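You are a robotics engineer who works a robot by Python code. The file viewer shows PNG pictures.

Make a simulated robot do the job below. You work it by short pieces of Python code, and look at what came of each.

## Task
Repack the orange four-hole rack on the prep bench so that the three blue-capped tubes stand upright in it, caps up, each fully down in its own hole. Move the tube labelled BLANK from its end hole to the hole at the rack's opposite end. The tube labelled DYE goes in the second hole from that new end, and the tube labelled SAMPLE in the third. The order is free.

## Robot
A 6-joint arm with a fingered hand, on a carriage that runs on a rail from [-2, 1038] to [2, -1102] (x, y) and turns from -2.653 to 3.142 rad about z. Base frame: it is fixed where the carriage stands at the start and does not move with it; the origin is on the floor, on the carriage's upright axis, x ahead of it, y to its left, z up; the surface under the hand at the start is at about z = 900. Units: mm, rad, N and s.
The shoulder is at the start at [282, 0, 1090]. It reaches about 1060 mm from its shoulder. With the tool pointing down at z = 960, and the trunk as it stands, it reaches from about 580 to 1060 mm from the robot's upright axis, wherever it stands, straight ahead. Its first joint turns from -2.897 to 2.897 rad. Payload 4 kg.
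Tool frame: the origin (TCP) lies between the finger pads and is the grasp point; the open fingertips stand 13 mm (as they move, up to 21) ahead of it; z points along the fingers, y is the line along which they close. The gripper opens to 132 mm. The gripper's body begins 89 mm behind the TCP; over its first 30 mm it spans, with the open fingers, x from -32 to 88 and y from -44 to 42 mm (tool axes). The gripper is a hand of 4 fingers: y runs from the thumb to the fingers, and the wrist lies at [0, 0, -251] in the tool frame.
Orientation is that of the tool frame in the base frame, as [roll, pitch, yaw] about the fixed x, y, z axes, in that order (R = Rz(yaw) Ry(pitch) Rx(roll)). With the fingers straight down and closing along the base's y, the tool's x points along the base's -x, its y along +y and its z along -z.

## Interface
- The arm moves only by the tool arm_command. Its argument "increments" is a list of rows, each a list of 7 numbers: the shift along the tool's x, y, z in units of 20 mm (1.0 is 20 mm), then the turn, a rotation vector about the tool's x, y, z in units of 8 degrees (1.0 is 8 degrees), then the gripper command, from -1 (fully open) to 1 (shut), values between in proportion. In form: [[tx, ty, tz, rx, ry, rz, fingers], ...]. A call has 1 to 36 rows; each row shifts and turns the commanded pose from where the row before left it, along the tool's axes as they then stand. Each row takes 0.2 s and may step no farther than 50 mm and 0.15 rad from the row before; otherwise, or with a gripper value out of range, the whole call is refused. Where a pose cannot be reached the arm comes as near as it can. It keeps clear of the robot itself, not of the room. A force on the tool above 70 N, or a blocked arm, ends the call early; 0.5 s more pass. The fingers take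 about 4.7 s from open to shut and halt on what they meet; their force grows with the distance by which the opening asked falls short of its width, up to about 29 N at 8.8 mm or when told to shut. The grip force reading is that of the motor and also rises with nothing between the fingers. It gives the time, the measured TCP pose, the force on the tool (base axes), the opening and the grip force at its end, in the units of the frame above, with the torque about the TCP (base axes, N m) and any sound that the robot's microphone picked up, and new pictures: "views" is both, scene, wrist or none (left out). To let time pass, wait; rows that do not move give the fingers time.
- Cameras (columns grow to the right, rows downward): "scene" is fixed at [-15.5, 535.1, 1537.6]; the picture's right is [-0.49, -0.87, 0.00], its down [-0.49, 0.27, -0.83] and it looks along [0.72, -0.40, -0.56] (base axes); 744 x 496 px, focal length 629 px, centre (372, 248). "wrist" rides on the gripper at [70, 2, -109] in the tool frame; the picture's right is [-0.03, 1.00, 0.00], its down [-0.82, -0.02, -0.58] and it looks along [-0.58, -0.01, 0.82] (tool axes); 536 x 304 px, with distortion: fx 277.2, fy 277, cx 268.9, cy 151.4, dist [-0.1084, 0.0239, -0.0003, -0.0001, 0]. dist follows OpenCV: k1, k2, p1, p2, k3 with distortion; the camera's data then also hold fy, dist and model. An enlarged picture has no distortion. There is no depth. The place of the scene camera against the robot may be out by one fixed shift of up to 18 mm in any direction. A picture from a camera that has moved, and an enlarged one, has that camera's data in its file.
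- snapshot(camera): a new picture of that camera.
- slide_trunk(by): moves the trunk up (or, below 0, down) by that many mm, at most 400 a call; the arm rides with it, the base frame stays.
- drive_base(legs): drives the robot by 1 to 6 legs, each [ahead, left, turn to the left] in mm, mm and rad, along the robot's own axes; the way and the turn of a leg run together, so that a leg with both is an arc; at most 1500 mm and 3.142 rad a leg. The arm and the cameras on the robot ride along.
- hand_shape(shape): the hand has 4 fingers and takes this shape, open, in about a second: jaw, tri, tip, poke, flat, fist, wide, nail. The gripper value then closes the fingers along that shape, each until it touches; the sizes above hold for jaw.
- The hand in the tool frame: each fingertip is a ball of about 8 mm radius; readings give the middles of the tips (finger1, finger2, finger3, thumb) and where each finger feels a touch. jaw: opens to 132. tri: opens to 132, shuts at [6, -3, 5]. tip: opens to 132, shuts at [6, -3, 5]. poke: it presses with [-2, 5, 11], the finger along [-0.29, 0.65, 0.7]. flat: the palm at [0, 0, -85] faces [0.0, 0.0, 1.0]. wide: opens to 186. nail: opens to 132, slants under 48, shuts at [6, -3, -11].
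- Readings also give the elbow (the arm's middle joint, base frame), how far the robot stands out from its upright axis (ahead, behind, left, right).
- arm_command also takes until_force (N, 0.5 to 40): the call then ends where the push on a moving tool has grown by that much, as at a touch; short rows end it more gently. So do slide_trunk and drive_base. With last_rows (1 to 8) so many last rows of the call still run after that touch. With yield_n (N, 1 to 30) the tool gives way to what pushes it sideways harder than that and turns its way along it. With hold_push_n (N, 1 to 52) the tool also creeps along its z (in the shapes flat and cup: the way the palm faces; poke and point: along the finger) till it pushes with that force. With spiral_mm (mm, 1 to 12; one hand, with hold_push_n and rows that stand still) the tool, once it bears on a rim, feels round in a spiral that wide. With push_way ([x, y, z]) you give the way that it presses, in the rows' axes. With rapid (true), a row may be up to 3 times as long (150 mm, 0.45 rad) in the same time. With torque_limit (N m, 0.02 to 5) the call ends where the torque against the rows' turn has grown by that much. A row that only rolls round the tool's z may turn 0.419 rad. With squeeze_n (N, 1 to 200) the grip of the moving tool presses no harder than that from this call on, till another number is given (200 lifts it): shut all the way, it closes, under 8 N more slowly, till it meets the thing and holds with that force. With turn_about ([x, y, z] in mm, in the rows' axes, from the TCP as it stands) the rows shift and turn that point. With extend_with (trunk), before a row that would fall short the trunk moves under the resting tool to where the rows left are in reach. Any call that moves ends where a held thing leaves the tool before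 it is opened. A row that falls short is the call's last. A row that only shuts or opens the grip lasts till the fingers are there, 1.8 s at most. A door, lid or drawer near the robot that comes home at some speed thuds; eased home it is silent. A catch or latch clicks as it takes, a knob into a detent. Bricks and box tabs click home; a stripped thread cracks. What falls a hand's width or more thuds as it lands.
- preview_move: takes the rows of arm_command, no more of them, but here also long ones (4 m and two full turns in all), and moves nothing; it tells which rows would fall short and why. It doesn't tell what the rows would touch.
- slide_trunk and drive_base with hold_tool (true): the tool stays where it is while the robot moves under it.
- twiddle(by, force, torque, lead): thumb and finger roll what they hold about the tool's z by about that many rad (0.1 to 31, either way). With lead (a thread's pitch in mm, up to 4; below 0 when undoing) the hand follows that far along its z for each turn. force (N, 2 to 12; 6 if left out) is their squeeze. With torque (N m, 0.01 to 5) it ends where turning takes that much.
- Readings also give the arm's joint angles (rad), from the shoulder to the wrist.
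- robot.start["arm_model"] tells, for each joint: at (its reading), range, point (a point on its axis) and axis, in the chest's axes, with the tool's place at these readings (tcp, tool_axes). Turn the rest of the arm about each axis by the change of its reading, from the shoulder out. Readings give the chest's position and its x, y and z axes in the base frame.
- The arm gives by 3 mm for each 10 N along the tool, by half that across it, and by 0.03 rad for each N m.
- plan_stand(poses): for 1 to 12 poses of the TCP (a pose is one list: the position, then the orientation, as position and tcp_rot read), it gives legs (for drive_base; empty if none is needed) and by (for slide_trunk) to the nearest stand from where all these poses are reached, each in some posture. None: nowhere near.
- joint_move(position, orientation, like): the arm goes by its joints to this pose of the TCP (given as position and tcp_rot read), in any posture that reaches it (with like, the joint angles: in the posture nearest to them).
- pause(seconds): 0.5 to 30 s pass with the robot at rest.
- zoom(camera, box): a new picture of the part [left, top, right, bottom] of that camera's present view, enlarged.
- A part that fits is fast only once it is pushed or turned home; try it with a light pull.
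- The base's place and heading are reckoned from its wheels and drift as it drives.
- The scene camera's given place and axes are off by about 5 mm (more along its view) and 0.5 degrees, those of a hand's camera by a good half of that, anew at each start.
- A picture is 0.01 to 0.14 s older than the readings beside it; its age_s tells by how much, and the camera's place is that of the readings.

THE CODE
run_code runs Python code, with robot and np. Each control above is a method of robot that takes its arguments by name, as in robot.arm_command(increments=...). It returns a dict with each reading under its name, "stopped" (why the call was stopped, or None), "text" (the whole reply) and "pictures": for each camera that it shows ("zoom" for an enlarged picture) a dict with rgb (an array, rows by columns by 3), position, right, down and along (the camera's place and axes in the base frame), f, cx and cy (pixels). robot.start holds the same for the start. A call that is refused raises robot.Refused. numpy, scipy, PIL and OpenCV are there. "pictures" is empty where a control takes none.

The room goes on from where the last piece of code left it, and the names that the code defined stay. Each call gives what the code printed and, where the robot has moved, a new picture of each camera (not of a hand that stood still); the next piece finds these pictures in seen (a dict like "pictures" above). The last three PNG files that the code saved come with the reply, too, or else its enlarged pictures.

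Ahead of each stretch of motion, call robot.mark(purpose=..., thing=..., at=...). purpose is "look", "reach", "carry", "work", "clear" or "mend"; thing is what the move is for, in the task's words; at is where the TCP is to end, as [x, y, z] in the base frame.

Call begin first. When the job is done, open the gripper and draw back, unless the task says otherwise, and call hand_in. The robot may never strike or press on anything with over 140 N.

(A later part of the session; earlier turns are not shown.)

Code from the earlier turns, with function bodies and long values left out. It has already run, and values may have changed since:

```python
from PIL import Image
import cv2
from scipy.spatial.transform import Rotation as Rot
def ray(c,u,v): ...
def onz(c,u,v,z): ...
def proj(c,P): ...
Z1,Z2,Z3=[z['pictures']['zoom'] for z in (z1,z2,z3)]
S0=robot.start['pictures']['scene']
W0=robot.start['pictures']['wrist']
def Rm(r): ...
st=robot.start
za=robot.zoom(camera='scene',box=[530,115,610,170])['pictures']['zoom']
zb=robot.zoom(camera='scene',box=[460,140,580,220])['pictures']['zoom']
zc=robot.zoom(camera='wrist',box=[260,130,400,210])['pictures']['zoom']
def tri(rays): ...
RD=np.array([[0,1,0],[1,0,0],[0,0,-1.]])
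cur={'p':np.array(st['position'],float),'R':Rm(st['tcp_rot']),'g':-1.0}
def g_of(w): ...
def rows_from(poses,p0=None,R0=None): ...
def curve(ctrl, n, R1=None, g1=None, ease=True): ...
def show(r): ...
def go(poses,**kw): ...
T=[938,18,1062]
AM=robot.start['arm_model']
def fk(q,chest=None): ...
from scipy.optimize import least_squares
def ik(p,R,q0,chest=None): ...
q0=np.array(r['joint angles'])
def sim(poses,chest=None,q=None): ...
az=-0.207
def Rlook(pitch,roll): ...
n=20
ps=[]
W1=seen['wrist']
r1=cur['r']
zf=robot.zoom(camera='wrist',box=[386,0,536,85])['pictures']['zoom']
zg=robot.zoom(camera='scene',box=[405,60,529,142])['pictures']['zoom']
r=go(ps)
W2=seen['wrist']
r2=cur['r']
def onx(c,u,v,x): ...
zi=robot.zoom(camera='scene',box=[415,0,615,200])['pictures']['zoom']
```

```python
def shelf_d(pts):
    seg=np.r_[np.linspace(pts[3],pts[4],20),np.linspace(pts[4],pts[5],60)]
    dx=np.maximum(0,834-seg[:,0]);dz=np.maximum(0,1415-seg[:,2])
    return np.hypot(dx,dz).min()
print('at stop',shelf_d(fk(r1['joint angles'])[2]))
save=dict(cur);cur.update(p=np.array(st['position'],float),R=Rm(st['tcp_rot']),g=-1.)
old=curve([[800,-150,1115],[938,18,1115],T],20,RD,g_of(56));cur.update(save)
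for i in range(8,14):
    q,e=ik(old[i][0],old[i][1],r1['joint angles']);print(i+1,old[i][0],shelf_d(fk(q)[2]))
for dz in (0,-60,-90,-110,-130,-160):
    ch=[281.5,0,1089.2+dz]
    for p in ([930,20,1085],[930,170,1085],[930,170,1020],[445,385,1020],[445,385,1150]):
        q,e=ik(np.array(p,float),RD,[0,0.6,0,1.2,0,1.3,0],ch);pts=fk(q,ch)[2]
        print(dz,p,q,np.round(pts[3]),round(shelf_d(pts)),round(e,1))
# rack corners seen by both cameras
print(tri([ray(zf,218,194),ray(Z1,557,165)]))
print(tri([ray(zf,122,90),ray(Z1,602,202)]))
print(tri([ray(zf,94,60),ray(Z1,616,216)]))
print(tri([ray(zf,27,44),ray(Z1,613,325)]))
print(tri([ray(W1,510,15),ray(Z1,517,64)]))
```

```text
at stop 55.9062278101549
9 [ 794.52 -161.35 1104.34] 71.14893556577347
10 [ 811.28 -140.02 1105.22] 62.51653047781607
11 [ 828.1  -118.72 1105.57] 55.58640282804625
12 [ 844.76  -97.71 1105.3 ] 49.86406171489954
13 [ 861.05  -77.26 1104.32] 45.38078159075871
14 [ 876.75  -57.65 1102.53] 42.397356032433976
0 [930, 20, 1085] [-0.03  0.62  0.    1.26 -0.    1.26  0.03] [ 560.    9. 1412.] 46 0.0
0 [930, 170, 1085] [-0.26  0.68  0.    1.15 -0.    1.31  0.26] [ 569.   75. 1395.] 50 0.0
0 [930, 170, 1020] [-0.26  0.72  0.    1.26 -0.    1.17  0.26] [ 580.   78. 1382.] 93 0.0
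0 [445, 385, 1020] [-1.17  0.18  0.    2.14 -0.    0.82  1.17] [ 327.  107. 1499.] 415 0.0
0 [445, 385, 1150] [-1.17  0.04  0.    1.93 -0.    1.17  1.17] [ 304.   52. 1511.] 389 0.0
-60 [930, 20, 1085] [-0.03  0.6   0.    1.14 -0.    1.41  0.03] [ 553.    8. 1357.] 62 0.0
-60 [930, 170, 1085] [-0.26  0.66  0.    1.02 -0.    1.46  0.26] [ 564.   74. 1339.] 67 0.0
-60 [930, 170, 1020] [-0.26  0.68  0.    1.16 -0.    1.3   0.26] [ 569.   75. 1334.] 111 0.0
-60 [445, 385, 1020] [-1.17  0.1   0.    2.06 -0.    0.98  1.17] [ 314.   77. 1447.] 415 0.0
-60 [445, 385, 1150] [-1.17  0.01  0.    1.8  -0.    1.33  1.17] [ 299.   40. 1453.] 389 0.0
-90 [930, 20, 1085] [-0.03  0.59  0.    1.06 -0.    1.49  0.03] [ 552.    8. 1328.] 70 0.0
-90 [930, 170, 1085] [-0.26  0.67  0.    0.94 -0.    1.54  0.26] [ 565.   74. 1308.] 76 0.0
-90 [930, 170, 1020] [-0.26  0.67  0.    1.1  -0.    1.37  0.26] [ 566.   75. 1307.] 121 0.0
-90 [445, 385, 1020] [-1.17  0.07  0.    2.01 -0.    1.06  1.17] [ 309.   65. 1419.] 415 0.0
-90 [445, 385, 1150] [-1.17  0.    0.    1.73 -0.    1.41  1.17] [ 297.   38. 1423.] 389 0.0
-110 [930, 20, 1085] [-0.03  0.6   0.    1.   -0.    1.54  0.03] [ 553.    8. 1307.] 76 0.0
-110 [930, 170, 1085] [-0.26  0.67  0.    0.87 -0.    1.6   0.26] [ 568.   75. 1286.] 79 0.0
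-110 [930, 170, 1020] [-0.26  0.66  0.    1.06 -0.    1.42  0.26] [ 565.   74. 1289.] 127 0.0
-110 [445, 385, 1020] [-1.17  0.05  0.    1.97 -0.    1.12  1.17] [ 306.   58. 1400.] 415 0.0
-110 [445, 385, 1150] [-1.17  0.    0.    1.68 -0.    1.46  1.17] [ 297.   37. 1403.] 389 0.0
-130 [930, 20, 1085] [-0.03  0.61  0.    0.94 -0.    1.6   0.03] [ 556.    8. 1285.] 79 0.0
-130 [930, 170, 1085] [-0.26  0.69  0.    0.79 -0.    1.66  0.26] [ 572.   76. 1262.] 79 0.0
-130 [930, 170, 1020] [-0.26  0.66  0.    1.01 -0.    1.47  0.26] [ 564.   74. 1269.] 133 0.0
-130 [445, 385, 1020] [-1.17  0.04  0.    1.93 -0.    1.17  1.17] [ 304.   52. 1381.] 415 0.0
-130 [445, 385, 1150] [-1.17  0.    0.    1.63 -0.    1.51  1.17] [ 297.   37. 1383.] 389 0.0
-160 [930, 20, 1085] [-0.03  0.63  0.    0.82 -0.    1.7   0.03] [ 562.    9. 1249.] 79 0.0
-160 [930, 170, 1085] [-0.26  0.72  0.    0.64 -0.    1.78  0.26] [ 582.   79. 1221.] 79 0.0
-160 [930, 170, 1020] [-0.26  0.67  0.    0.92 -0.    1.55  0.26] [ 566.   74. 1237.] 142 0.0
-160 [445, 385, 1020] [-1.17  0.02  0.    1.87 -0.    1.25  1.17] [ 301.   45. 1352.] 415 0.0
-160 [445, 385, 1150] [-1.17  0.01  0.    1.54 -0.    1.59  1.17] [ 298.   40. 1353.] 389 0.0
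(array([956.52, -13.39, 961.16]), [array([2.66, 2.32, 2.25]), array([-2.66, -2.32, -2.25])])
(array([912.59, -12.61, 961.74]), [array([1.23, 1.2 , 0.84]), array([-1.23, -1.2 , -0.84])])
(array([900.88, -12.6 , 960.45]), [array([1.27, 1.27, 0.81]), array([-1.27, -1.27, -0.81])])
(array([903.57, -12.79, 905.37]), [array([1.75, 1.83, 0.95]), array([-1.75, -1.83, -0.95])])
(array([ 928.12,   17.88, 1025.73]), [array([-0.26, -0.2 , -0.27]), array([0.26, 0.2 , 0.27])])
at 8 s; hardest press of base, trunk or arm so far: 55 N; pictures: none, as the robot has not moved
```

```python
robot.mark(purpose='mend',thing='lower the trunk so the forearm clears the shelf over the rack',at=[832,-116,1185])
r=robot.slide_trunk(by=-130,hold_tool=True);print(r['text'])
cur['r']=r;cur['p']=np.array(r['position'],float);cur['R']=Rm(r['tcp_rot'])
def Rarm(p,pitch,yawtot):
    ch=cur['r']['chest position'];a=np.arctan2(p[1]-ch[1],p[0]-ch[0])
    return Rot.from_euler('z',a).as_matrix()@Rot.from_euler('y',-pitch).as_matrix()@np.diag([-1,1,-1.])@Rot.from_euler('z',yawtot+a).as_matrix()
T=np.array([928,18,1064.])
print(Rot.from_matrix(Rarm(T,0,np.pi/2).T@RD).as_rotvec(),Rot.from_matrix(Rarm(cur['p'],np.radians(105),0.21).T@cur['R']).as_rotvec())
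n=24;ps=[]
for i in range(1,n+1):
    u=i/n;s=0.5*u+0.5*u*u*(3-2*u)
    p=(1-s)**2*cur['p']+2*s*(1-s)*np.array([885,-40,1100])+s*s*T
    ps.append((p,Rarm(p,np.radians(105)*(1-s),0.21+(np.pi/2-0.21)*s),g_of(76-20*u)))
def sim(poses,chest=None,q=None):
    q=np.array(cur['r']['joint angles']) if q is None else q
    for p,R,g in poses:
        q,e=ik(p,R,q,chest);P,Q,pts=fk(q,chest)
        print(np.round(p),q,'elbow',np.round(pts[3]),'wrist',np.round(pts[5]),'shelf',round(shelf_d(pts)),round(e,1))
    return q
sim(ps)
print(np.abs(np.linalg.norm(np.array(rows_from(ps))[:,3:6],axis=1)).max()*np.radians(8))
print(robot.preview_move(increments=rows_from(ps))['text'])
```

```text
time: 10.6
position: [831.4, -117.7, 1186.1]
tcp_rot: [0.002, 1.309, -0.206]
wrist_force: [0.2, 0.4, -0.8]
torque: [0.01, -0.01, 0.02]
gripper_width: 74.4
finger_force: 0.0
shape: jaw
fingertips: [[17.9, 44.8, 4.6], [-17.7, 45.2, 5.0], [-17.8, -45.6, 4.8], [18.2, -46.0, 5.4]]
joint angles: [0.241, -0.051, 0.0, 2.508, -0.033, -1.148, -1.548]
elbow: [331.7, -3.4, 1384.8]
trunk travel left (down, up): [-275.0, 353.0]
robot x, y, heading: [-0.3, 0.7, -0.002]
stands out: [864.0, 300.0, 1269.0, 1332.0]
chest position: [315.1, 0.9, 960.4]
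chest axes: [[1.0, 0.0, 0.0], [0.0, 1.0, 0.0], [0.0, 0.0, 1.0]]
hardest press of base, trunk or arm so far: 55 N
stops so far: 1
[0. 0. 0.] [-0.02 -0.    0.02]
[ 834. -114. 1182.] [ 0.22 -0.07  0.    2.5  -0.   -1.08 -1.55] elbow [ 325.   -1. 1386.] wrist [ 594.  -61. 1127.] shelf 369 0.0
[ 837. -110. 1177.] [ 0.21 -0.09  0.    2.49 -0.   -1.   -1.5 ] elbow [ 318.    0. 1386.] wrist [ 594.  -58. 1135.] shelf 365 0.0
[ 840. -105. 1172.] [ 0.2  -0.11  0.    2.48 -0.   -0.91 -1.45] elbow [ 310.    2. 1386.] wrist [ 595.  -56. 1145.] shelf 359 0.0
[ 844.  -99. 1166.] [ 0.19 -0.12  0.    2.46 -0.   -0.8  -1.38] elbow [ 303.    3. 1386.] wrist [ 597.  -53. 1156.] shelf 351 0.0
[ 848.  -93. 1160.] [ 0.18 -0.14  0.    2.43 -0.   -0.69 -1.32] elbow [ 297.    4. 1386.] wrist [ 601.  -50. 1168.] shelf 340 0.0
[ 853.  -87. 1153.] [ 0.16 -0.15  0.    2.4  -0.   -0.57 -1.25] elbow [ 293.    5. 1386.] wrist [ 606.  -47. 1181.] shelf 327 0.0
[ 857.  -80. 1146.] [ 0.15 -0.15  0.    2.36 -0.   -0.44 -1.17] elbow [ 291.    5. 1386.] wrist [ 613.  -44. 1195.] shelf 312 0.0
[ 862.  -73. 1139.] [ 0.14 -0.15  0.    2.31 -0.   -0.31 -1.09] elbow [ 292.    4. 1386.] wrist [ 623.  -41. 1209.] shelf 295 0.0
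[ 867.  -66. 1133.] [ 0.12 -0.14  0.    2.26 -0.   -0.18 -1.01] elbow [ 296.    3. 1386.] wrist [ 635.  -38. 1224.] shelf 276 0.0
[ 872.  -59. 1126.] [ 0.11 -0.12  0.    2.2  -0.   -0.04 -0.93] elbow [ 303.    2. 1386.] wrist [ 649.  -35. 1238.] shelf 256 0.0
[ 877.  -52. 1119.] [ 0.09 -0.1   0.    2.14  0.    0.09 -0.85] elbow [ 313.    1. 1386.] wrist [ 665.  -32. 1252.] shelf 234 0.0
[ 882.  -45. 1113.] [ 0.08 -0.07  0.    2.07  0.    0.22 -0.76] elbow [ 326.   -0. 1386.] wrist [ 684.  -29. 1266.] shelf 212 0.0
[ 887.  -38. 1106.] [ 0.07 -0.03  0.    2.    0.    0.35 -0.68] elbow [ 342.   -1. 1385.] wrist [ 704.  -25. 1278.] shelf 189 0.0
[ 892.  -31. 1100.] [ 0.06  0.01  0.    1.92  0.    0.48 -0.6 ] elbow [ 360.   -2. 1384.] wrist [ 726.  -22. 1288.] shelf 167 0.0
[ 897.  -24. 1095.] [ 0.04  0.06  0.    1.84 -0.    0.61 -0.51] elbow [ 380.   -2. 1381.] wrist [ 748.  -18. 1297.] shelf 145 0.0
[ 902.  -18. 1090.] [ 0.03  0.11  0.    1.76 -0.    0.73 -0.44] elbow [ 401.   -2. 1378.] wrist [ 772.  -14. 1305.] shelf 126 0.0
[ 906.  -12. 1085.] [ 0.02  0.16  0.    1.68 -0.    0.84 -0.36] elbow [ 422.   -1. 1373.] wrist [ 795.  -10. 1311.] shelf 111 0.0
[ 910.   -6. 1081.] [ 0.01  0.21  0.    1.6  -0.    0.96 -0.29] elbow [ 444.   -1. 1366.] wrist [ 819.   -5. 1315.] shelf 101 0.0
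[ 914.   -1. 1077.] [ 0.    0.27  0.    1.52 -0.    1.06 -0.22] elbow [ 465.    0. 1359.] wrist [ 841.   -1. 1317.] shelf 94 0.0
[ 917.    4. 1073.] [-0.    0.32  0.    1.44 -0.    1.16 -0.16] elbow [ 486.    2. 1351.] wrist [ 862.    3. 1319.] shelf 89 0.0
[ 921.    8. 1070.] [-0.01  0.37  0.    1.37 -0.    1.25 -0.1 ] elbow [ 505.    3. 1342.] wrist [ 882.    8. 1319.] shelf 87 0.0
[ 924.   12. 1068.] [-0.02  0.41  0.    1.3  -0.    1.33 -0.05] elbow [ 522.    5. 1333.] wrist [ 900.   12. 1318.] shelf 86 0.0
[ 926.   15. 1066.] [-0.02  0.45  0.    1.24 -0.    1.4  -0.01] elbow [ 537.    6. 1324.] wrist [ 915.   15. 1317.] shelf 87 0.0
[ 928.   18. 1064.] [-0.03  0.49  0.    1.19 -0.    1.46  0.03] elbow [ 550.    7. 1316.] wrist [ 928.   18. 1315.] shelf 89 0.0
0.12266639708463394
every row is in reach
fingertips at the last pose, as now bent (base frame): [[974.0, 35.0, 1058.0], [974.0, -1.0, 1058.0], [884.0, -1.0, 1058.0], [883.0, 35.0, 1058.0]]
at 11 s; hardest press of base, trunk or arm so far: 55 N; pictures: scene, wrist
```

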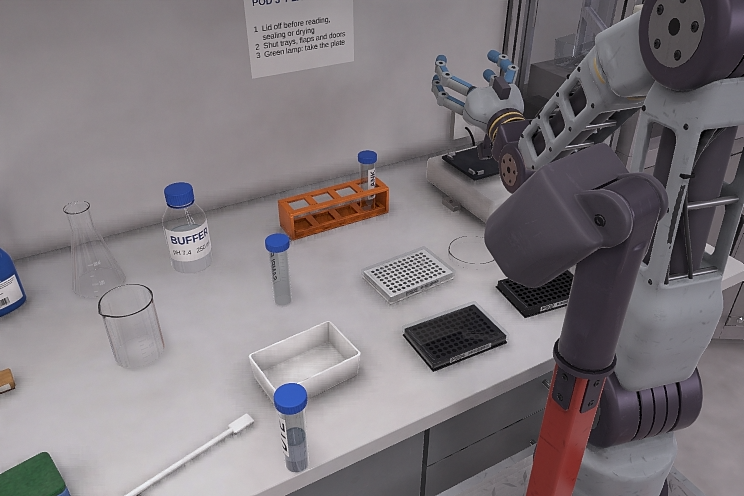

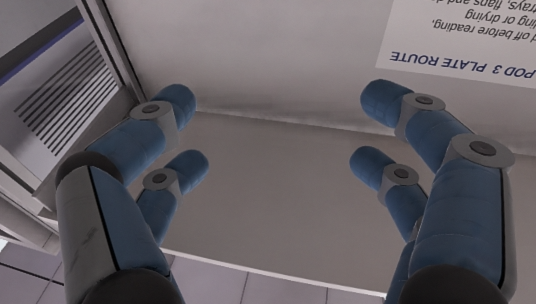

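```python
robot.mark(purpose='reach',thing='tube labelled BLANK',at=[928,18,1020])
r=go(ps)
W3=r['pictures']['wrist'];r3=r
zk=robot.zoom(camera='wrist',box=[180,20,360,150])['pictures']['zoom']
zl=robot.zoom(camera='scene',box=[305,95,429,177])['pictures']['zoom']
```

```text
time: 15.8
position: [927.3, 16.6, 1064.2]
tcp_rot: [3.141, 0.001, 1.574]
wrist_force: [-0.2, -0.6, 0.4]
torque: [0.01, -0.03, 0.01]
gripper_width: 56.4
finger_force: 0.1
shape: jaw
fingertips: [[18.3, 36.4, 5.2], [-18.1, 35.1, 5.5], [-17.7, -36.1, 5.1], [17.6, -36.1, 5.4]]
joint angles: [-0.028, 0.487, 0.0, 1.194, -0.002, 1.459, 0.026]
elbow: [548.2, 8.1, 1316.5]
joints allow a turn about the tool's z of: [2.967, -2.967]
trunk travel left (down, up): [-275.0, 353.0]
robot x, y, heading: [-0.3, 0.7, -0.002]
stands out: [996.0, 300.0, 1269.0, 1332.0]
chest position: [315.0, 0.9, 960.4]
chest axes: [[1.0, 0.0, 0.0001], [0.0, 1.0, 0.0], [-0.0001, 0.0, 1.0]]
hardest press of base, trunk or arm so far: 55 N
stops so far: 1
Traceback (most recent call last):
  File "code11", line 4, in <module>
    W3=r['pictures']['wrist'];r3=r
       ~~~~~~~~~~~~~^^^^^^^^^
KeyError: 'wrist'
at 16 s; hardest press of base, trunk or arm so far: 55 N; pictures: scene, wrist
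```

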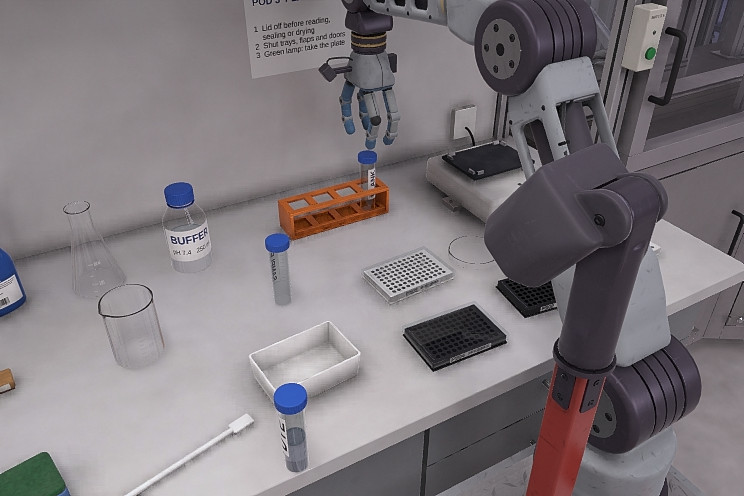

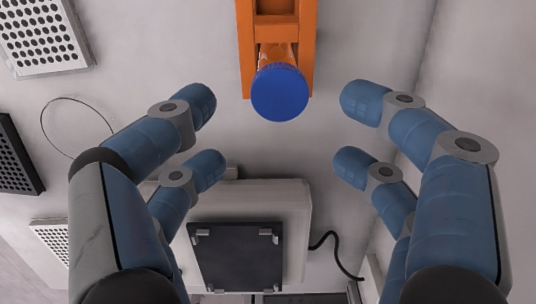

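```python
W3=seen['wrist'];r3=r
zk=robot.zoom(camera='wrist',box=[170,0,390,130])['pictures']['zoom']
zl=robot.zoom(camera='scene',box=[305,95,429,177])['pictures']['zoom']
zm=robot.zoom(camera='scene',box=[272,165,396,247])['pictures']['zoom']
Image.fromarray(zk['rgb']).resize((1340,760),Image.BICUBIC).save('a.png')
Image.fromarray(zl['rgb']).save('b.png')
Image.fromarray(zm['rgb']).resize((1488,992),Image.BICUBIC).save('c.png')
def tipsW(r): return np.array(r['position'])+np.array(r['fingertips'])@Rm(r['tcp_rot']).T
print(proj(zl,tipsW(r3)),proj(W3,tipsW(r3)),proj(zg,tipsW(r1)))
```

```text
[[270.45 229.35]
 [374.34 208.65]
 [487.44 290.16]
 [385.52 315.52]] [[348.29  96.87]
 [336.2  161.46]
 [199.5  164.2 ]
 [186.63 102.04]] [[161.88 372.79]
 [196.4  332.3 ]
 [489.73 373.22]
 [461.11 419.58]]
at 16 s; hardest press of base, trunk or arm so far: 55 N; pictures: a.png, b.png, c.png
```

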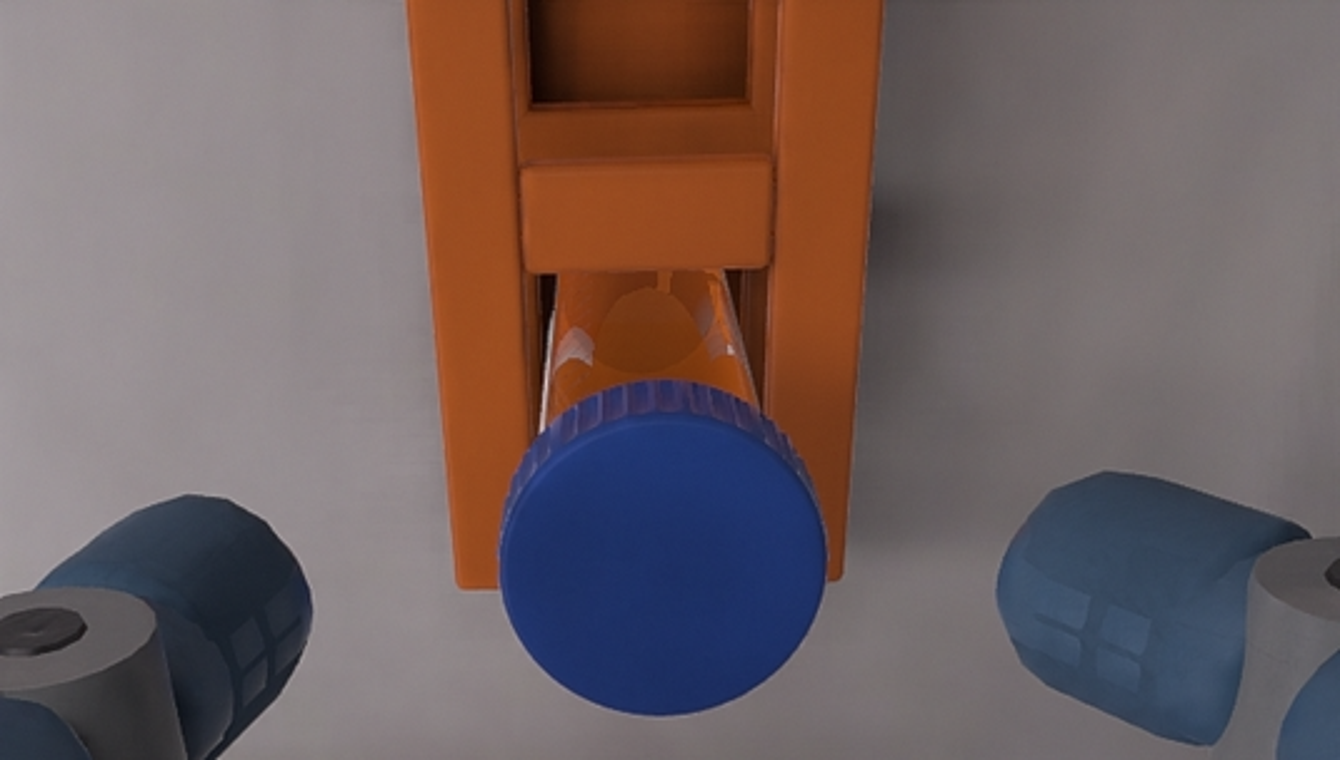

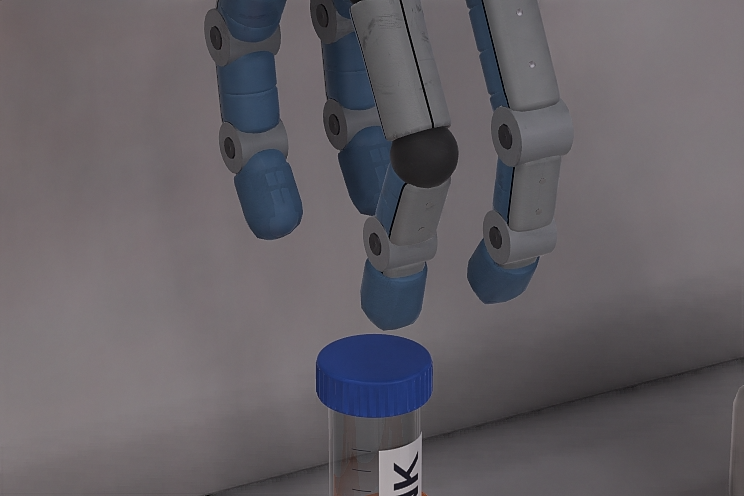

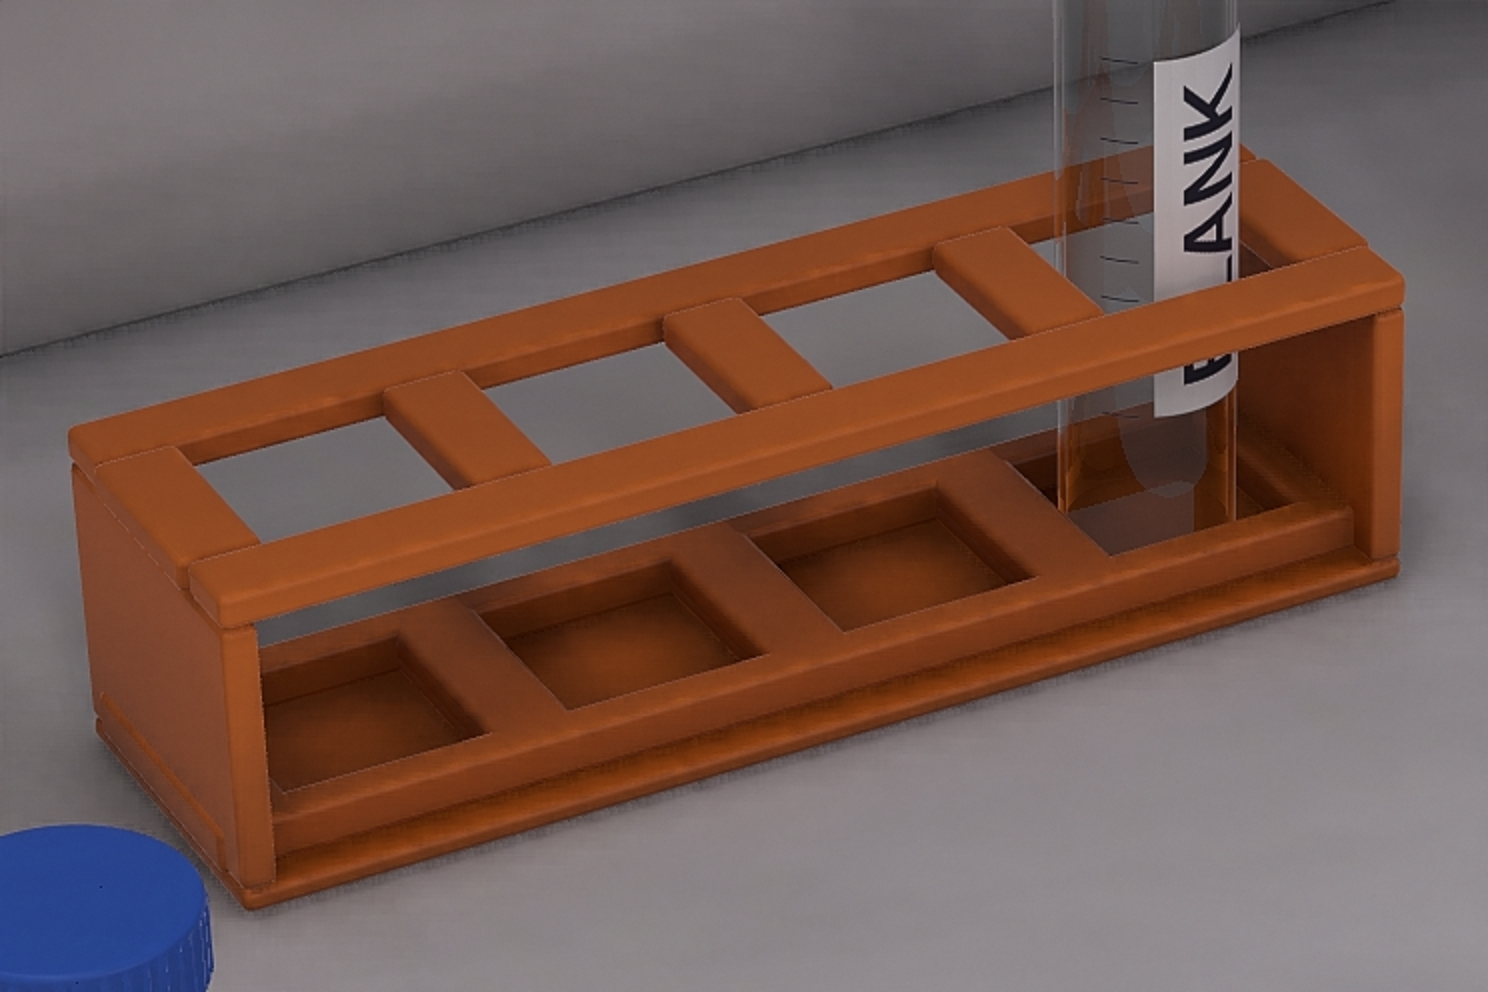

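```python
zn=robot.zoom(camera='wrist',box=[165,62,395,192])['pictures']['zoom']
Image.fromarray(zn['rgb']).resize((1340,760),Image.BICUBIC).save('a.png')
Image.fromarray(W1['rgb']).resize((1608,912),Image.BICUBIC).save('b.png')
Image.fromarray(W3['rgb']).resize((1608,912),Image.BICUBIC).save('c.png')
print(zn['rgb'].shape,zk['rgb'].shape)
for c,rr in ((W0,st),(W1,r1),(W2,r2),(W3,r3)):
    R=Rm(rr['tcp_rot']);print(R.T@(c['position']-rr['position']),np.round(R.T@c['along'],4).tolist())
```

```text
(306, 536, 3) (306, 536, 3)
[  67.61    1.9  -108.73] [-0.5782, -0.0159, 0.8157]
[  68.81    1.39 -110.14] [-0.5781, -0.0146, 0.8158]
[  69.15    2.42 -107.93] [-0.5769, -0.0158, 0.8167]
[  69.89    2.19 -108.17] [-0.5785, -0.0136, 0.8156]
at 16 s; hardest press of base, trunk or arm so far: 55 N; pictures: a.png, b.png, c.png
```

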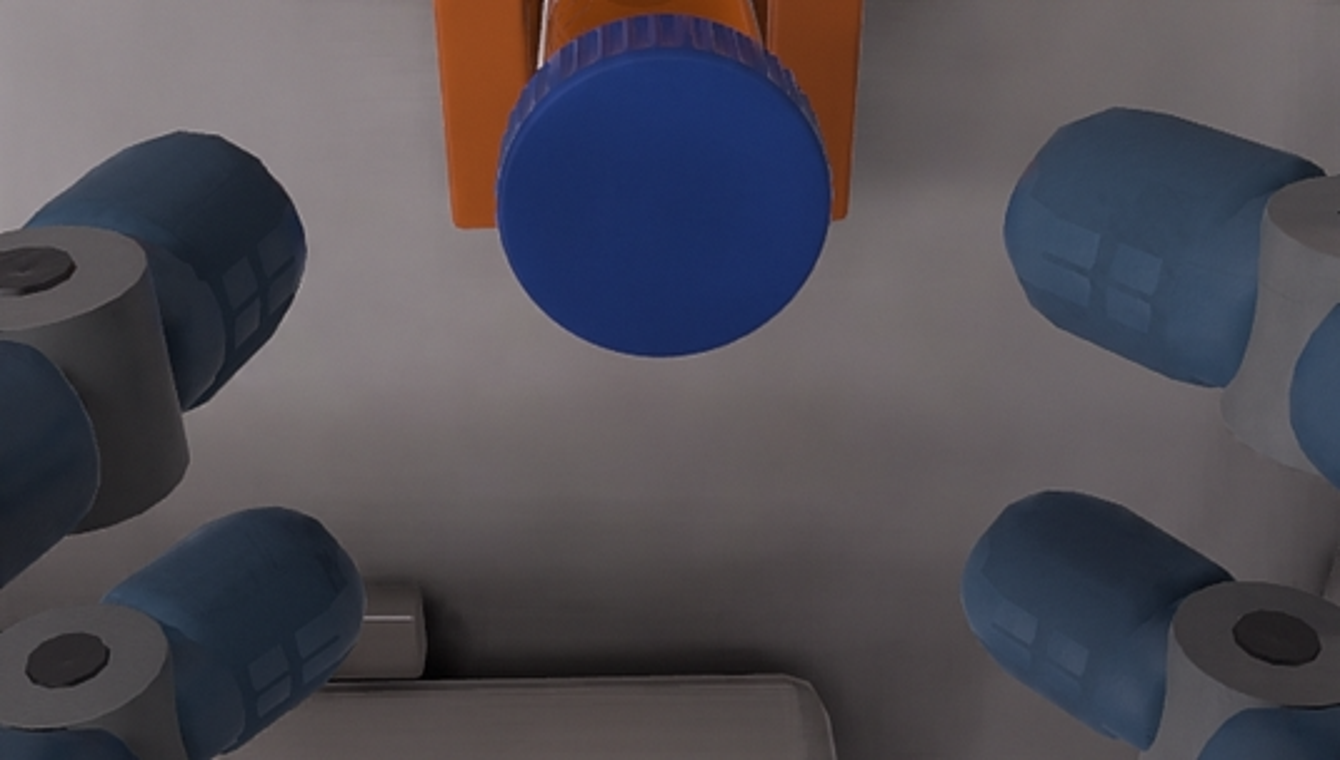

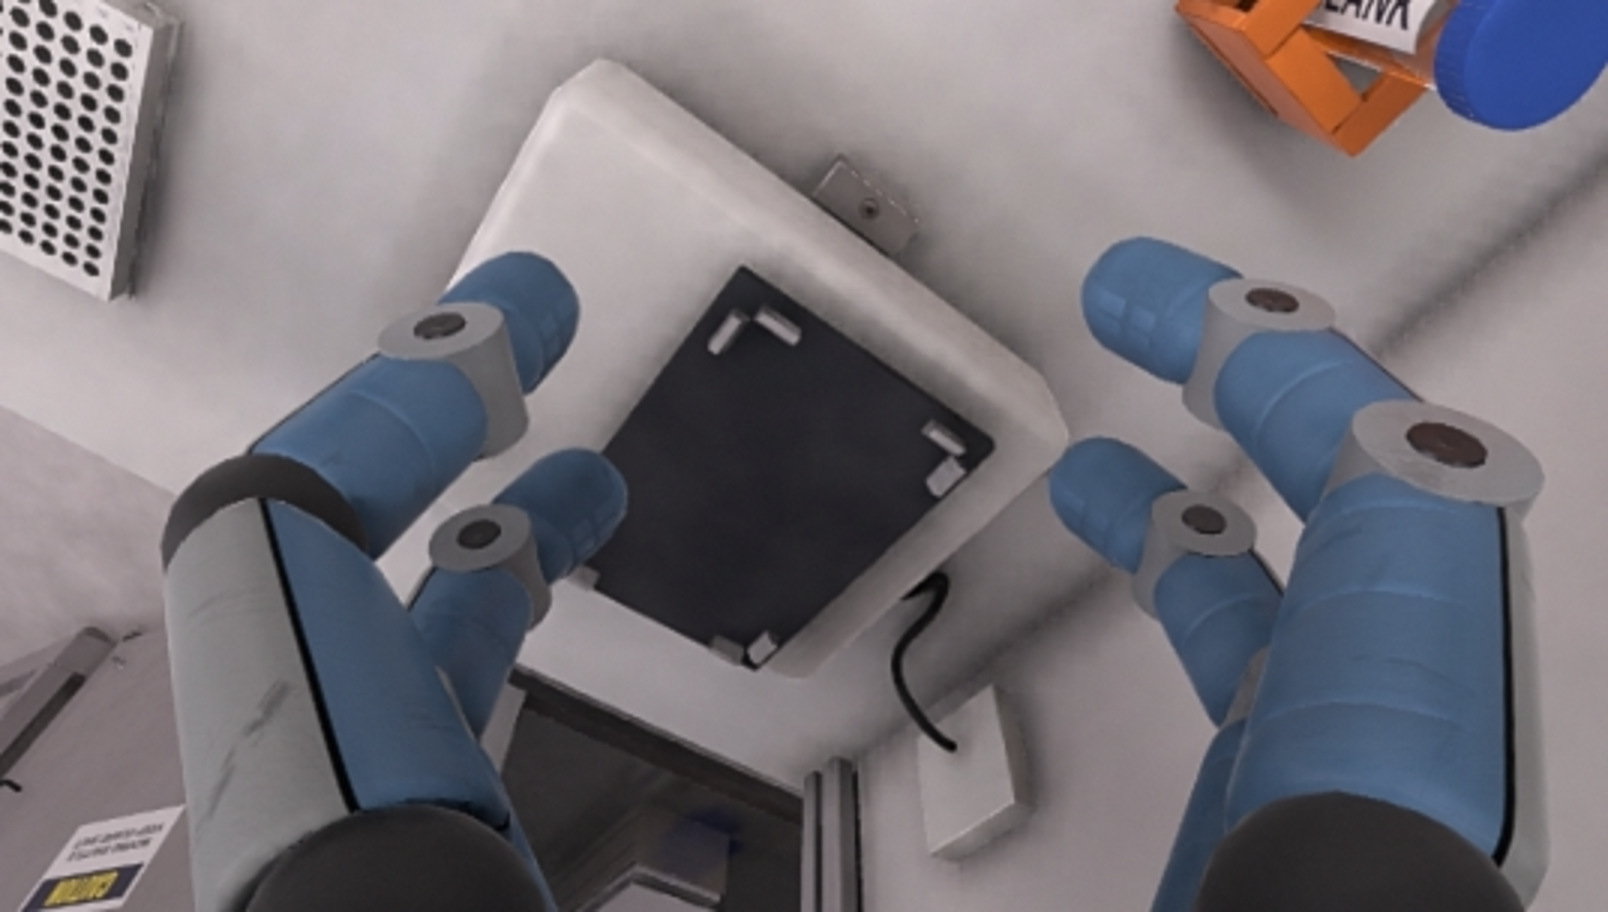

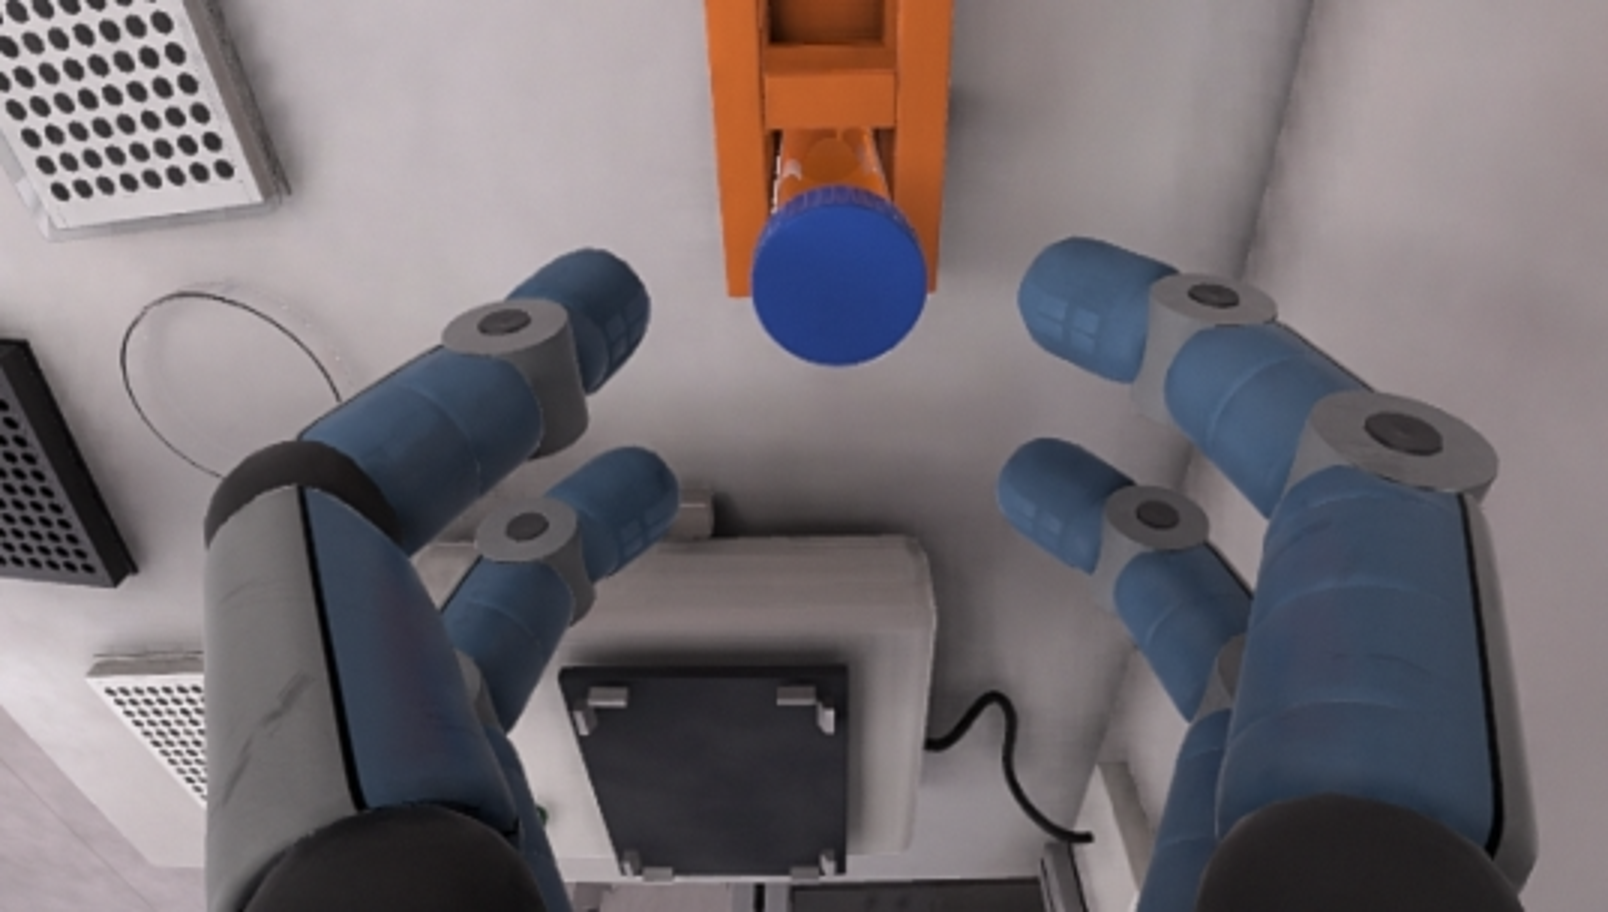

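```python
def adj(c,d):
    c=dict(c);M=np.array([c['right'],c['down'],c['along']]).T
    c['position']=c['position']+M@d[:3];M=M@Rot.from_rotvec(d[3:6]).as_matrix()
    c['right'],c['down'],c['along']=M.T;return c
def capmask(c,seed):
    hsv=cv2.cvtColor(cv2.GaussianBlur(c['rgb'],(3,3),0),cv2.COLOR_RGB2HSV).astype(int)
    m=((hsv[...,0]>108)&(hsv[...,0]<130)&(hsv[...,1]>95)).astype(np.uint8)
    m=cv2.morphologyEx(m,cv2.MORPH_OPEN,np.ones((5,5)))
    n,l=cv2.connectedComponents(m);return l==l[int(seed[1]),int(seed[0])]
ANG=np.linspace(0,2*np.pi,16,endpoint=False);DIR=np.stack([np.cos(ANG),np.sin(ANG)],1)
def supp(m):
    v,u=np.nonzero(m);return (np.stack([u,v],1)@DIR.T).max(0)+0.5
TH=np.linspace(0,2*np.pi,72,endpoint=False);CIR=np.stack([np.cos(TH),np.sin(TH),0*TH],1)
def capsupp(c,P,rad,h):
    pts=np.r_[P+(rad-1)*CIR,P+rad*CIR-[0,0,1],P+rad*CIR-[0,0,h]]
    return (proj(c,pts)@DIR.T).max(0)
sc=lambda u,v,a,b=None:((u+.5)/a-.5,(v+.5)/(b or a)-.5)
caps=[('w',zk,supp(capmask(zk,(265,228))),1.0),('s',zl,supp(capmask(zl,(374,360))),1.0),('s',Z1,supp(capmask(Z1,(517,64))),1.0)]
capf=supp(capmask(zf,(440,70)))
def rackpt(k,a,b,z):  # a across (+x), b along (+y) from the centre
    return np.array([k[0],k[1],k[2]+z])+Rot.from_euler('z',k[3]).apply([a,b,0])
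def rackobs(k):
    pitch,hw,L,Wd,H=k[4:9];o=[];h=hw/2;yc=[1.5*pitch,.5*pitch,-.5*pitch,-1.5*pitch]
    for (a,b,z),uv in [((Wd/2,L/2,0),(68,428)),((-Wd/2,L/2,0),(221,599)),((-Wd/2,-L/2,0),(1406,278)),((Wd/2,-L/2,0),(1243,144)),
        ((h,yc[0]+h,0),(173,445)),((-h,yc[0]+h,0),(262,545)),((h,yc[0]-h,0),(385,391)),((-h,yc[0]-h,0),(478,487)),
        ((h,yc[1]+h,0),(463,370)),((-h,yc[1]+h,0),(554,465)),((h,yc[1]-h,0),(664,316)),((-h,yc[1]-h,0),(760,408)),
        ((h,yc[2]+h,0),(738,296)),((-h,yc[2]+h,0),(833,388)),((h,yc[2]-h,0),(933,244)),((-h,yc[2]-h,0),(1033,335)),
        ((h,yc[3]+h,0),(1006,226)),((-h,yc[3]+h,0),(1105,315)),
        ((-Wd/2,L/2,-H),(247,911)),((-Wd/2,-L/2,-H),(1400,574)),((Wd/2,L/2,-H),(96,734))]:
        o.append(('s',zm,rackpt(k,a,b,z),sc(*uv,2),1.5))
    for (a,b,z),uv in [((-h,yc[2]-h,0),(521,165)),((h,yc[2]-h,0),(774,159)),((-h,yc[3]+h,0),(526,275)),((h,yc[3]+h,0),(771,269)),((-Wd/2,-L/2,0),(456,592)),((Wd/2,-L/2,0),(844,582))]:
        o.append(('w',zk,rackpt(k,a,b,z),sc(*uv,2.5,2.484),1.5))
    for (a,b,z),uv in [((Wd/2,-L/2,0),(218,196)),((-Wd/2,-L/2,0),(94,60)),((-Wd/2,-L/2,-H),(25,43))]:
        o.append(('w',zf,rackpt(k,a,b,z),uv,3))
    return o
free={'A':[('w',W1,sc(741,268,3),1),('w',W3,sc(559,679,3),1),('s',zb,(90,236),3)],
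      'B':[('w',W1,sc(993,446,3),1),('w',W3,sc(848,677,3),1),('s',S0,(441.5,155.2),1)],
      'C':[('w',W1,sc(753,671,3),1),('w',W3,sc(843,875,3),1),('w',W0,(283,253),1.5)],
      'D':[('w',zc,(86,233),3),('w',W3,sc(619,876,3),1),('s',zb,(466,128),3)],
      'btn':[('s',zb,(471,230),2),('w',zc,(210,109),3)],'led':[('s',zb,(370,273),2),('w',zc,(350,96),3)]}
t3=tipsW(r3);t0=tipsW(st)
tipobs=[('w',zn,t3[i],sc(*uv,2.5,2.484),3) for i,uv in enumerate([(1124,228),(1058,585),(272,598),(188,248)])]
tipobs+=[('s',zl,t3[0],(274,212),3),('s',zl,t3[2],(496,276),3),('s',zl,t3[3],(391,301),3),('s',za,t0[0],(460,308),7),('s',za,t0[1],(318,235),7)]
def res(x,verbose=False):
    D={'s':x[:6],'w':x[6:12]};k=x[12:21];cp=x[21:26];F=x[26:].reshape(-1,3);out=[]
    out+=[x[:3]/10,x[3:6]/0.009,x[6:9]/3,x[9:12]/0.005]
    obs=rackobs(k)+tipobs+[(t,c,F[i],uv,s) for i,kk in enumerate(free) for t,c,uv,s in free[kk]]
    for t,c,P,uv,s in obs:
        e=(proj(adj(c,D[t]),P)[0]-uv)/s;out.append(e)
        if verbose and np.abs(e).max()>1.3: print(t,np.round(uv),e)
    for t,c,sp,s in caps: out.append((capsupp(adj(c,D[t]),cp[:3],cp[3],cp[4])-sp)/s/2)
    out.append((capsupp(adj(zf,D['w']),cp[:3],cp[3],cp[4])-capf)[2:9]/6)
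    return np.concatenate(out)
x0=np.r_[np.zeros(12),930,90,960,0,48,34,205,59,55,928,18,1023,17.5,13,np.concatenate([tri([ray(c,*uv) for t,c,uv,s in free[kk]])[0] for kk in free])]
sol=least_squares(res,x0,x_scale='jac');X=sol.x;res(X,True)
sd=np.sqrt(np.diag(np.linalg.inv(sol.jac.T@sol.jac)))
np.set_printoptions(precision=3,suppress=True)
print(sol.cost,len(sol.fun));print(X[:6],X[6:12],X[12:21],X[21:26],sep='\n');print(sd[:26])
DS,DW,K=X[:6],X[6:12],X[12:21]
H=[rackpt(K,0,K[4]*(1.5-i),0) for i in range(4)];print(H)
zb0=K[2]-K[8]
for Z,uv,b in ((Z2,(358,98),(388,400)),(Z3,(351,89),(383,401))):
    sp=supp(capmask(Z,uv));c=adj(Z,DS)
    print('base',onz(c,*b,zb0),[onz(c,*uv,zb0+h) for h in (114,117)])
    print(least_squares(lambda p:capsupp(c,p,X[24],X[25])-sp,onz(c,*uv,1018)).x)
```

```text
s [110. 299.] [-1.48  0.21]
s [621.  72.] [-4.73 -4.23]
s [416. 194.] [1.48 0.71]
s [552. 157.] [1.59 0.81]
w [309.  64.] [1.76 0.18]
w [337. 234.] [-1.46  1.19]
w [218 196] [-1.44 -0.61]
w [423. 235.] [-2.88  0.3 ]
w [ 75. 100.] [2.16 0.19]
60.504565035406564 177
[ 4.305  3.327 10.617  0.    -0.005 -0.001]
[-4.84  -0.415 -1.757  0.    -0.002 -0.007]
[928.824  89.804 955.299   0.     47.957  34.46  203.896  58.089  54.821]
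[ 928.932   19.101 1021.105   17.467   12.366]
[4.394 3.748 2.467 0.003 0.004 0.002 0.577 0.528 0.744 0.003 0.003 0.002
 0.499 0.489 0.575 0.004 0.162 0.206 0.53  0.464 0.375 0.345 0.398 0.608
 0.155 0.514]
[array([928.806, 161.739, 955.299]), array([928.818, 113.782, 955.299]), array([928.83 ,  65.825, 955.299]), array([928.842,  17.869, 955.299])]
base [744.46  272.957 900.478] [array([ 747.105,  271.753, 1014.478]), array([ 742.681,  273.247, 1017.478])]
[ 733.864  276.467 1024.584]
base [448.481 375.934 900.478] [array([ 451.289,  374.724, 1014.478]), array([ 448.59 ,  375.617, 1017.478])]
[ 443.359  377.568 1024.317]
at 16 s; hardest press of base, trunk or arm so far: 55 N; pictures: none, as the robot has not moved
```

```python
def line(p,n,g1=None,R1=None): return curve([p],n,R1,g1)
def still(n,g=None): return [(cur['p'].copy(),cur['R'],cur['g'] if g is None else g)]*n
robot.mark(purpose='reach',thing='tube labelled BLANK',at=[929.2,19,1019.5])
r=go(line([929.2,19,1019.5],6,g_of(46),RD))
if r['stopped'] is None:
    r=go(still(2,1.0),squeeze_n=10)
z=robot.zoom(camera='scene',box=[305,115,429,197])
```

```text
time: 17.4
position: [930.0, 16.8, 1018.4]
tcp_rot: [3.139, 0.001, 1.574]
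wrist_force: [0.6, -0.6, 0.5]
torque: [0.01, -0.01, 0.01]
gripper_width: 46.1
finger_force: 0.1
shape: jaw
fingertips: [[18.3, 31.2, 5.4], [-18.1, 31.6, 4.3], [-17.6, -31.4, 5.6], [18.0, -30.6, 4.8]]
joint angles: [-0.028, 0.499, 0.0, 1.297, -0.002, 1.344, 0.024]
elbow: [553.0, 6.0, 1314.6]
joints allow a turn about the tool's z of: [2.967, -2.967]
trunk travel left (down, up): [-275.0, 353.0]
robot x, y, heading: [-0.3, 0.7, -0.002]
stands out: [996.0, 300.0, 1269.0, 1332.0]
chest position: [315.0, 0.9, 960.4]
chest axes: [[1.0, 0.0, 0.0], [0.0, 1.0, 0.0], [0.0, 0.0, 1.0]]
hardest press of base, trunk or arm so far: 55 N
stops so far: 1
time: 19.9
position: [930.3, 16.5, 1018.1]
tcp_rot: [3.139, 0.001, 1.574]
wrist_force: [-0.1, 0.0, -0.2]
mean force: [-0.09, -0.08, 0.19]
torque: [0.0, -0.03, 0.03]
gripper_width: 15.7
finger_force: 7.6
shape: jaw
fingertips: [[17.8, 15.8, 3.7], [-18.1, 14.1, 3.3], [-18.5, -12.0, 3.7], [18.5, -13.9, 5.1]]
touch: [[14.4, 12.3, 3.2], [-13.7, 10.0, 4.0], [-13.8, -9.2, 4.7], [14.2, -10.5, 3.7]]
joint angles: [-0.028, 0.499, 0.0, 1.295, -0.002, 1.344, 0.024]
elbow: [553.0, 6.0, 1314.6]
joints allow a turn about the tool's z of: [2.967, -2.967]
trunk travel left (down, up): [-275.0, 353.0]
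robot x, y, heading: [-0.3, 0.7, -0.002]
stands out: [987.0, 300.0, 1269.0, 1332.0]
chest position: [315.1, 0.9, 960.4]
chest axes: [[1.0, 0.0, 0.0], [0.0, 1.0, 0.0], [0.0, 0.0, 1.0]]
hardest press of base, trunk or arm so far: 55 N
stops so far: 1
at 20 s; hardest press of base, trunk or arm so far: 55 N; pictures: scene, wrist, 038_zoom.png
```

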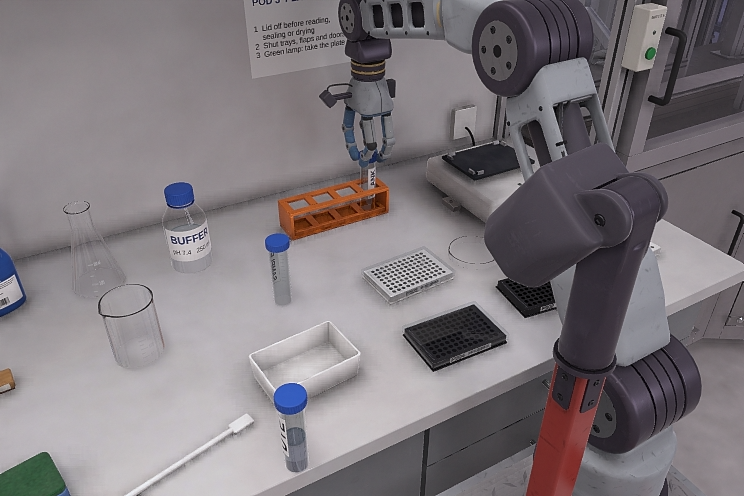

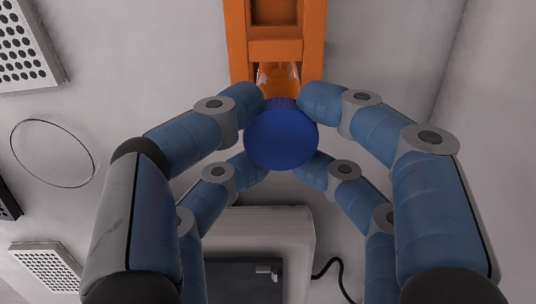

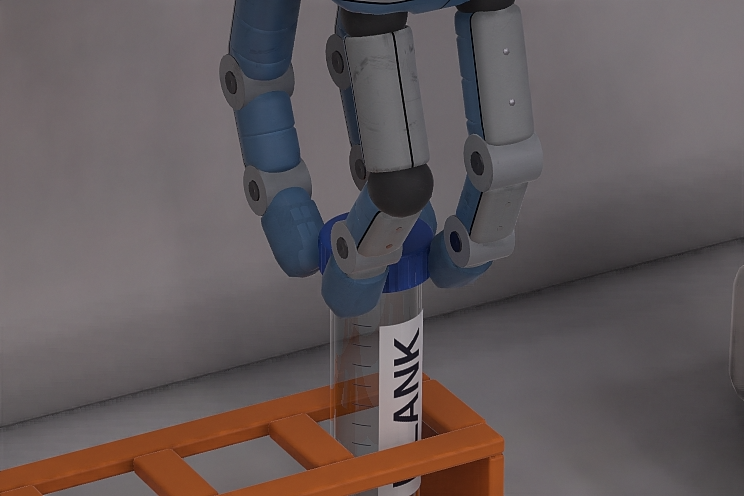

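```python
W4=seen['wrist'];r4=r
MOUNT=np.array([69.2,2.0,-108.8])
def tcp_est(r,c):
    R=Rm(r['tcp_rot']);return c['position']-R@MOUNT,np.array(r['position']),fk(r['joint angles'])[0]
print(tcp_est(r3,W3),tcp_est(r4,W4))
def poly(pts,step,rad,g1=None,R1=None,slow=(0.45,0.35),gspan=(0,0.85)):
    # path through corner points with rounded corners; eased ends
    P=[cur['p'].copy()]+[np.array(p,float) for p in pts];rad=np.broadcast_to(rad,len(P)-2);B=[P[0]]
    for i in range(1,len(P)-1):
        a,b,c=P[i-1],P[i],P[i+1];la=np.linalg.norm(b-a);lc=np.linalg.norm(c-b)
        s=b+(a-b)/la*min(rad[i-1],la*(0.5 if i>1 else 1));e=b+(c-b)/lc*min(rad[i-1],lc*(0.5 if i<len(P)-2 else 1))
        for t in np.linspace(0,1,20): B.append((1-t)**2*s+2*t*(1-t)*b+t*t*e)
    B.append(P[-1]);B=np.array(B);L=np.r_[0,np.cumsum(np.linalg.norm(np.diff(B,axis=0),axis=1))]
    s=np.linspace(0,L[-1],600);v=step*np.minimum(1,np.minimum(slow[0]+s/(5*step),slow[1]+(L[-1]-s)/(5*step)))
    t=np.r_[0,np.cumsum(np.diff(s)/v[1:])];n=int(np.ceil(t[-1]));ss=np.interp(np.linspace(0,t[-1],n+1)[1:],t,s)
    R0=cur['R'];R1=R0 if R1 is None else R1;rv=Rot.from_matrix(R0.T@R1).as_rotvec();g0=cur['g'];g1=g0 if g1 is None else g1
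    return [(np.array([np.interp(x,L,B[:,k]) for k in range(3)]),R0@Rot.from_rotvec(rv*x/L[-1]).as_matrix(),g0+(g1-g0)*np.clip(((i+1)/n-gspan[0])/(gspan[1]-gspan[0]),0,1)) for i,x in enumerate(ss)]
ps=poly([[929,19,1088],[928.6,162.3,1088],[928.6,162.3,1078]],16,[12,10])
sim(ps[::3])
robot.mark(purpose='carry',thing='tube labelled BLANK',at=[928.8,161.8,1019])
r=go(ps)
zo=robot.zoom(camera='wrist',box=[190,20,370,180])['pictures']['zoom']
zp=robot.zoom(camera='scene',box=[230,130,380,240])['pictures']['zoom']
```

```text
(array([ 927.487,   17.285, 1063.568]), array([ 927.3,   16.6, 1064.2]), array([ 927.179,   17.602, 1063.371])) (array([ 931.204,   17.186, 1019.464]), array([ 930.3,   16.5, 1018.1]), array([ 929.351,   17.673, 1017.923]))
[ 929.   19. 1027.] [-0.029  0.498  0.     1.271 -0.     1.372  0.029] elbow [ 553.    8. 1314.] wrist [ 929.   19. 1279.] shelf 115 0.0
[ 929.   19. 1062.] [-0.029  0.493  0.     1.186 -0.     1.462  0.029] elbow [ 551.    8. 1315.] wrist [ 929.   19. 1314.] shelf 90 0.0
[ 929.   45. 1088.] [-0.071  0.499  0.     1.109 -0.     1.533  0.071] elbow [ 553.   18. 1313.] wrist [ 929.   45. 1339.] shelf 72 0.0
[ 929.   92. 1088.] [-0.147  0.514  0.     1.084 -0.     1.543  0.146] elbow [ 556.   36. 1310.] wrist [ 929.   92. 1339.] shelf 73 0.0
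[ 929.  136. 1088.] [-0.216  0.538  0.     1.045 -0.     1.559  0.216] elbow [ 561.   55. 1304.] wrist [ 929.  136. 1339.] shelf 74 0.0
[ 929.  161. 1084.] [-0.255  0.556  0.     1.027 -0.     1.559  0.255] elbow [ 564.   66. 1299.] wrist [ 929.  161. 1335.] shelf 79 0.0
time: 23.8
position: [929.9, 160.2, 1077.1]
tcp_rot: [-3.139, -0.001, 1.574]
wrist_force: [0.4, 0.0, 0.0]
torque: [-0.01, 0.0, 0.0]
gripper_width: 15.7
finger_force: 7.2
shape: jaw
fingertips: [[17.8, 15.8, 3.7], [-18.1, 14.1, 3.3], [-18.5, -12.0, 3.7], [18.5, -13.9, 5.1]]
touch: [[14.1, 11.1, 4.3], [-13.8, 9.8, 4.1], [-14.6, -8.9, 3.6], [14.4, -10.7, 4.1]]
joint angles: [-0.255, 0.557, 0.0, 1.045, 0.002, 1.543, 0.251]
elbow: [567.8, 66.0, 1301.4]
joints allow a turn about the tool's z of: [2.618, -3.142]
trunk travel left (down, up): [-275.0, 353.0]
robot x, y, heading: [-0.3, 0.7, -0.002]
stands out: [987.0, 300.0, 1269.0, 1332.0]
chest position: [315.1, 0.9, 960.4]
chest axes: [[1.0, 0.0, 0.0], [0.0, 1.0, 0.0], [0.0, 0.0, 1.0]]
hardest press of base, trunk or arm so far: 55 N
stops so far: 1
at 24 s; hardest press of base, trunk or arm so far: 55 N; pictures: scene, wrist, 041_zoom.png, 042_zoom.png
```

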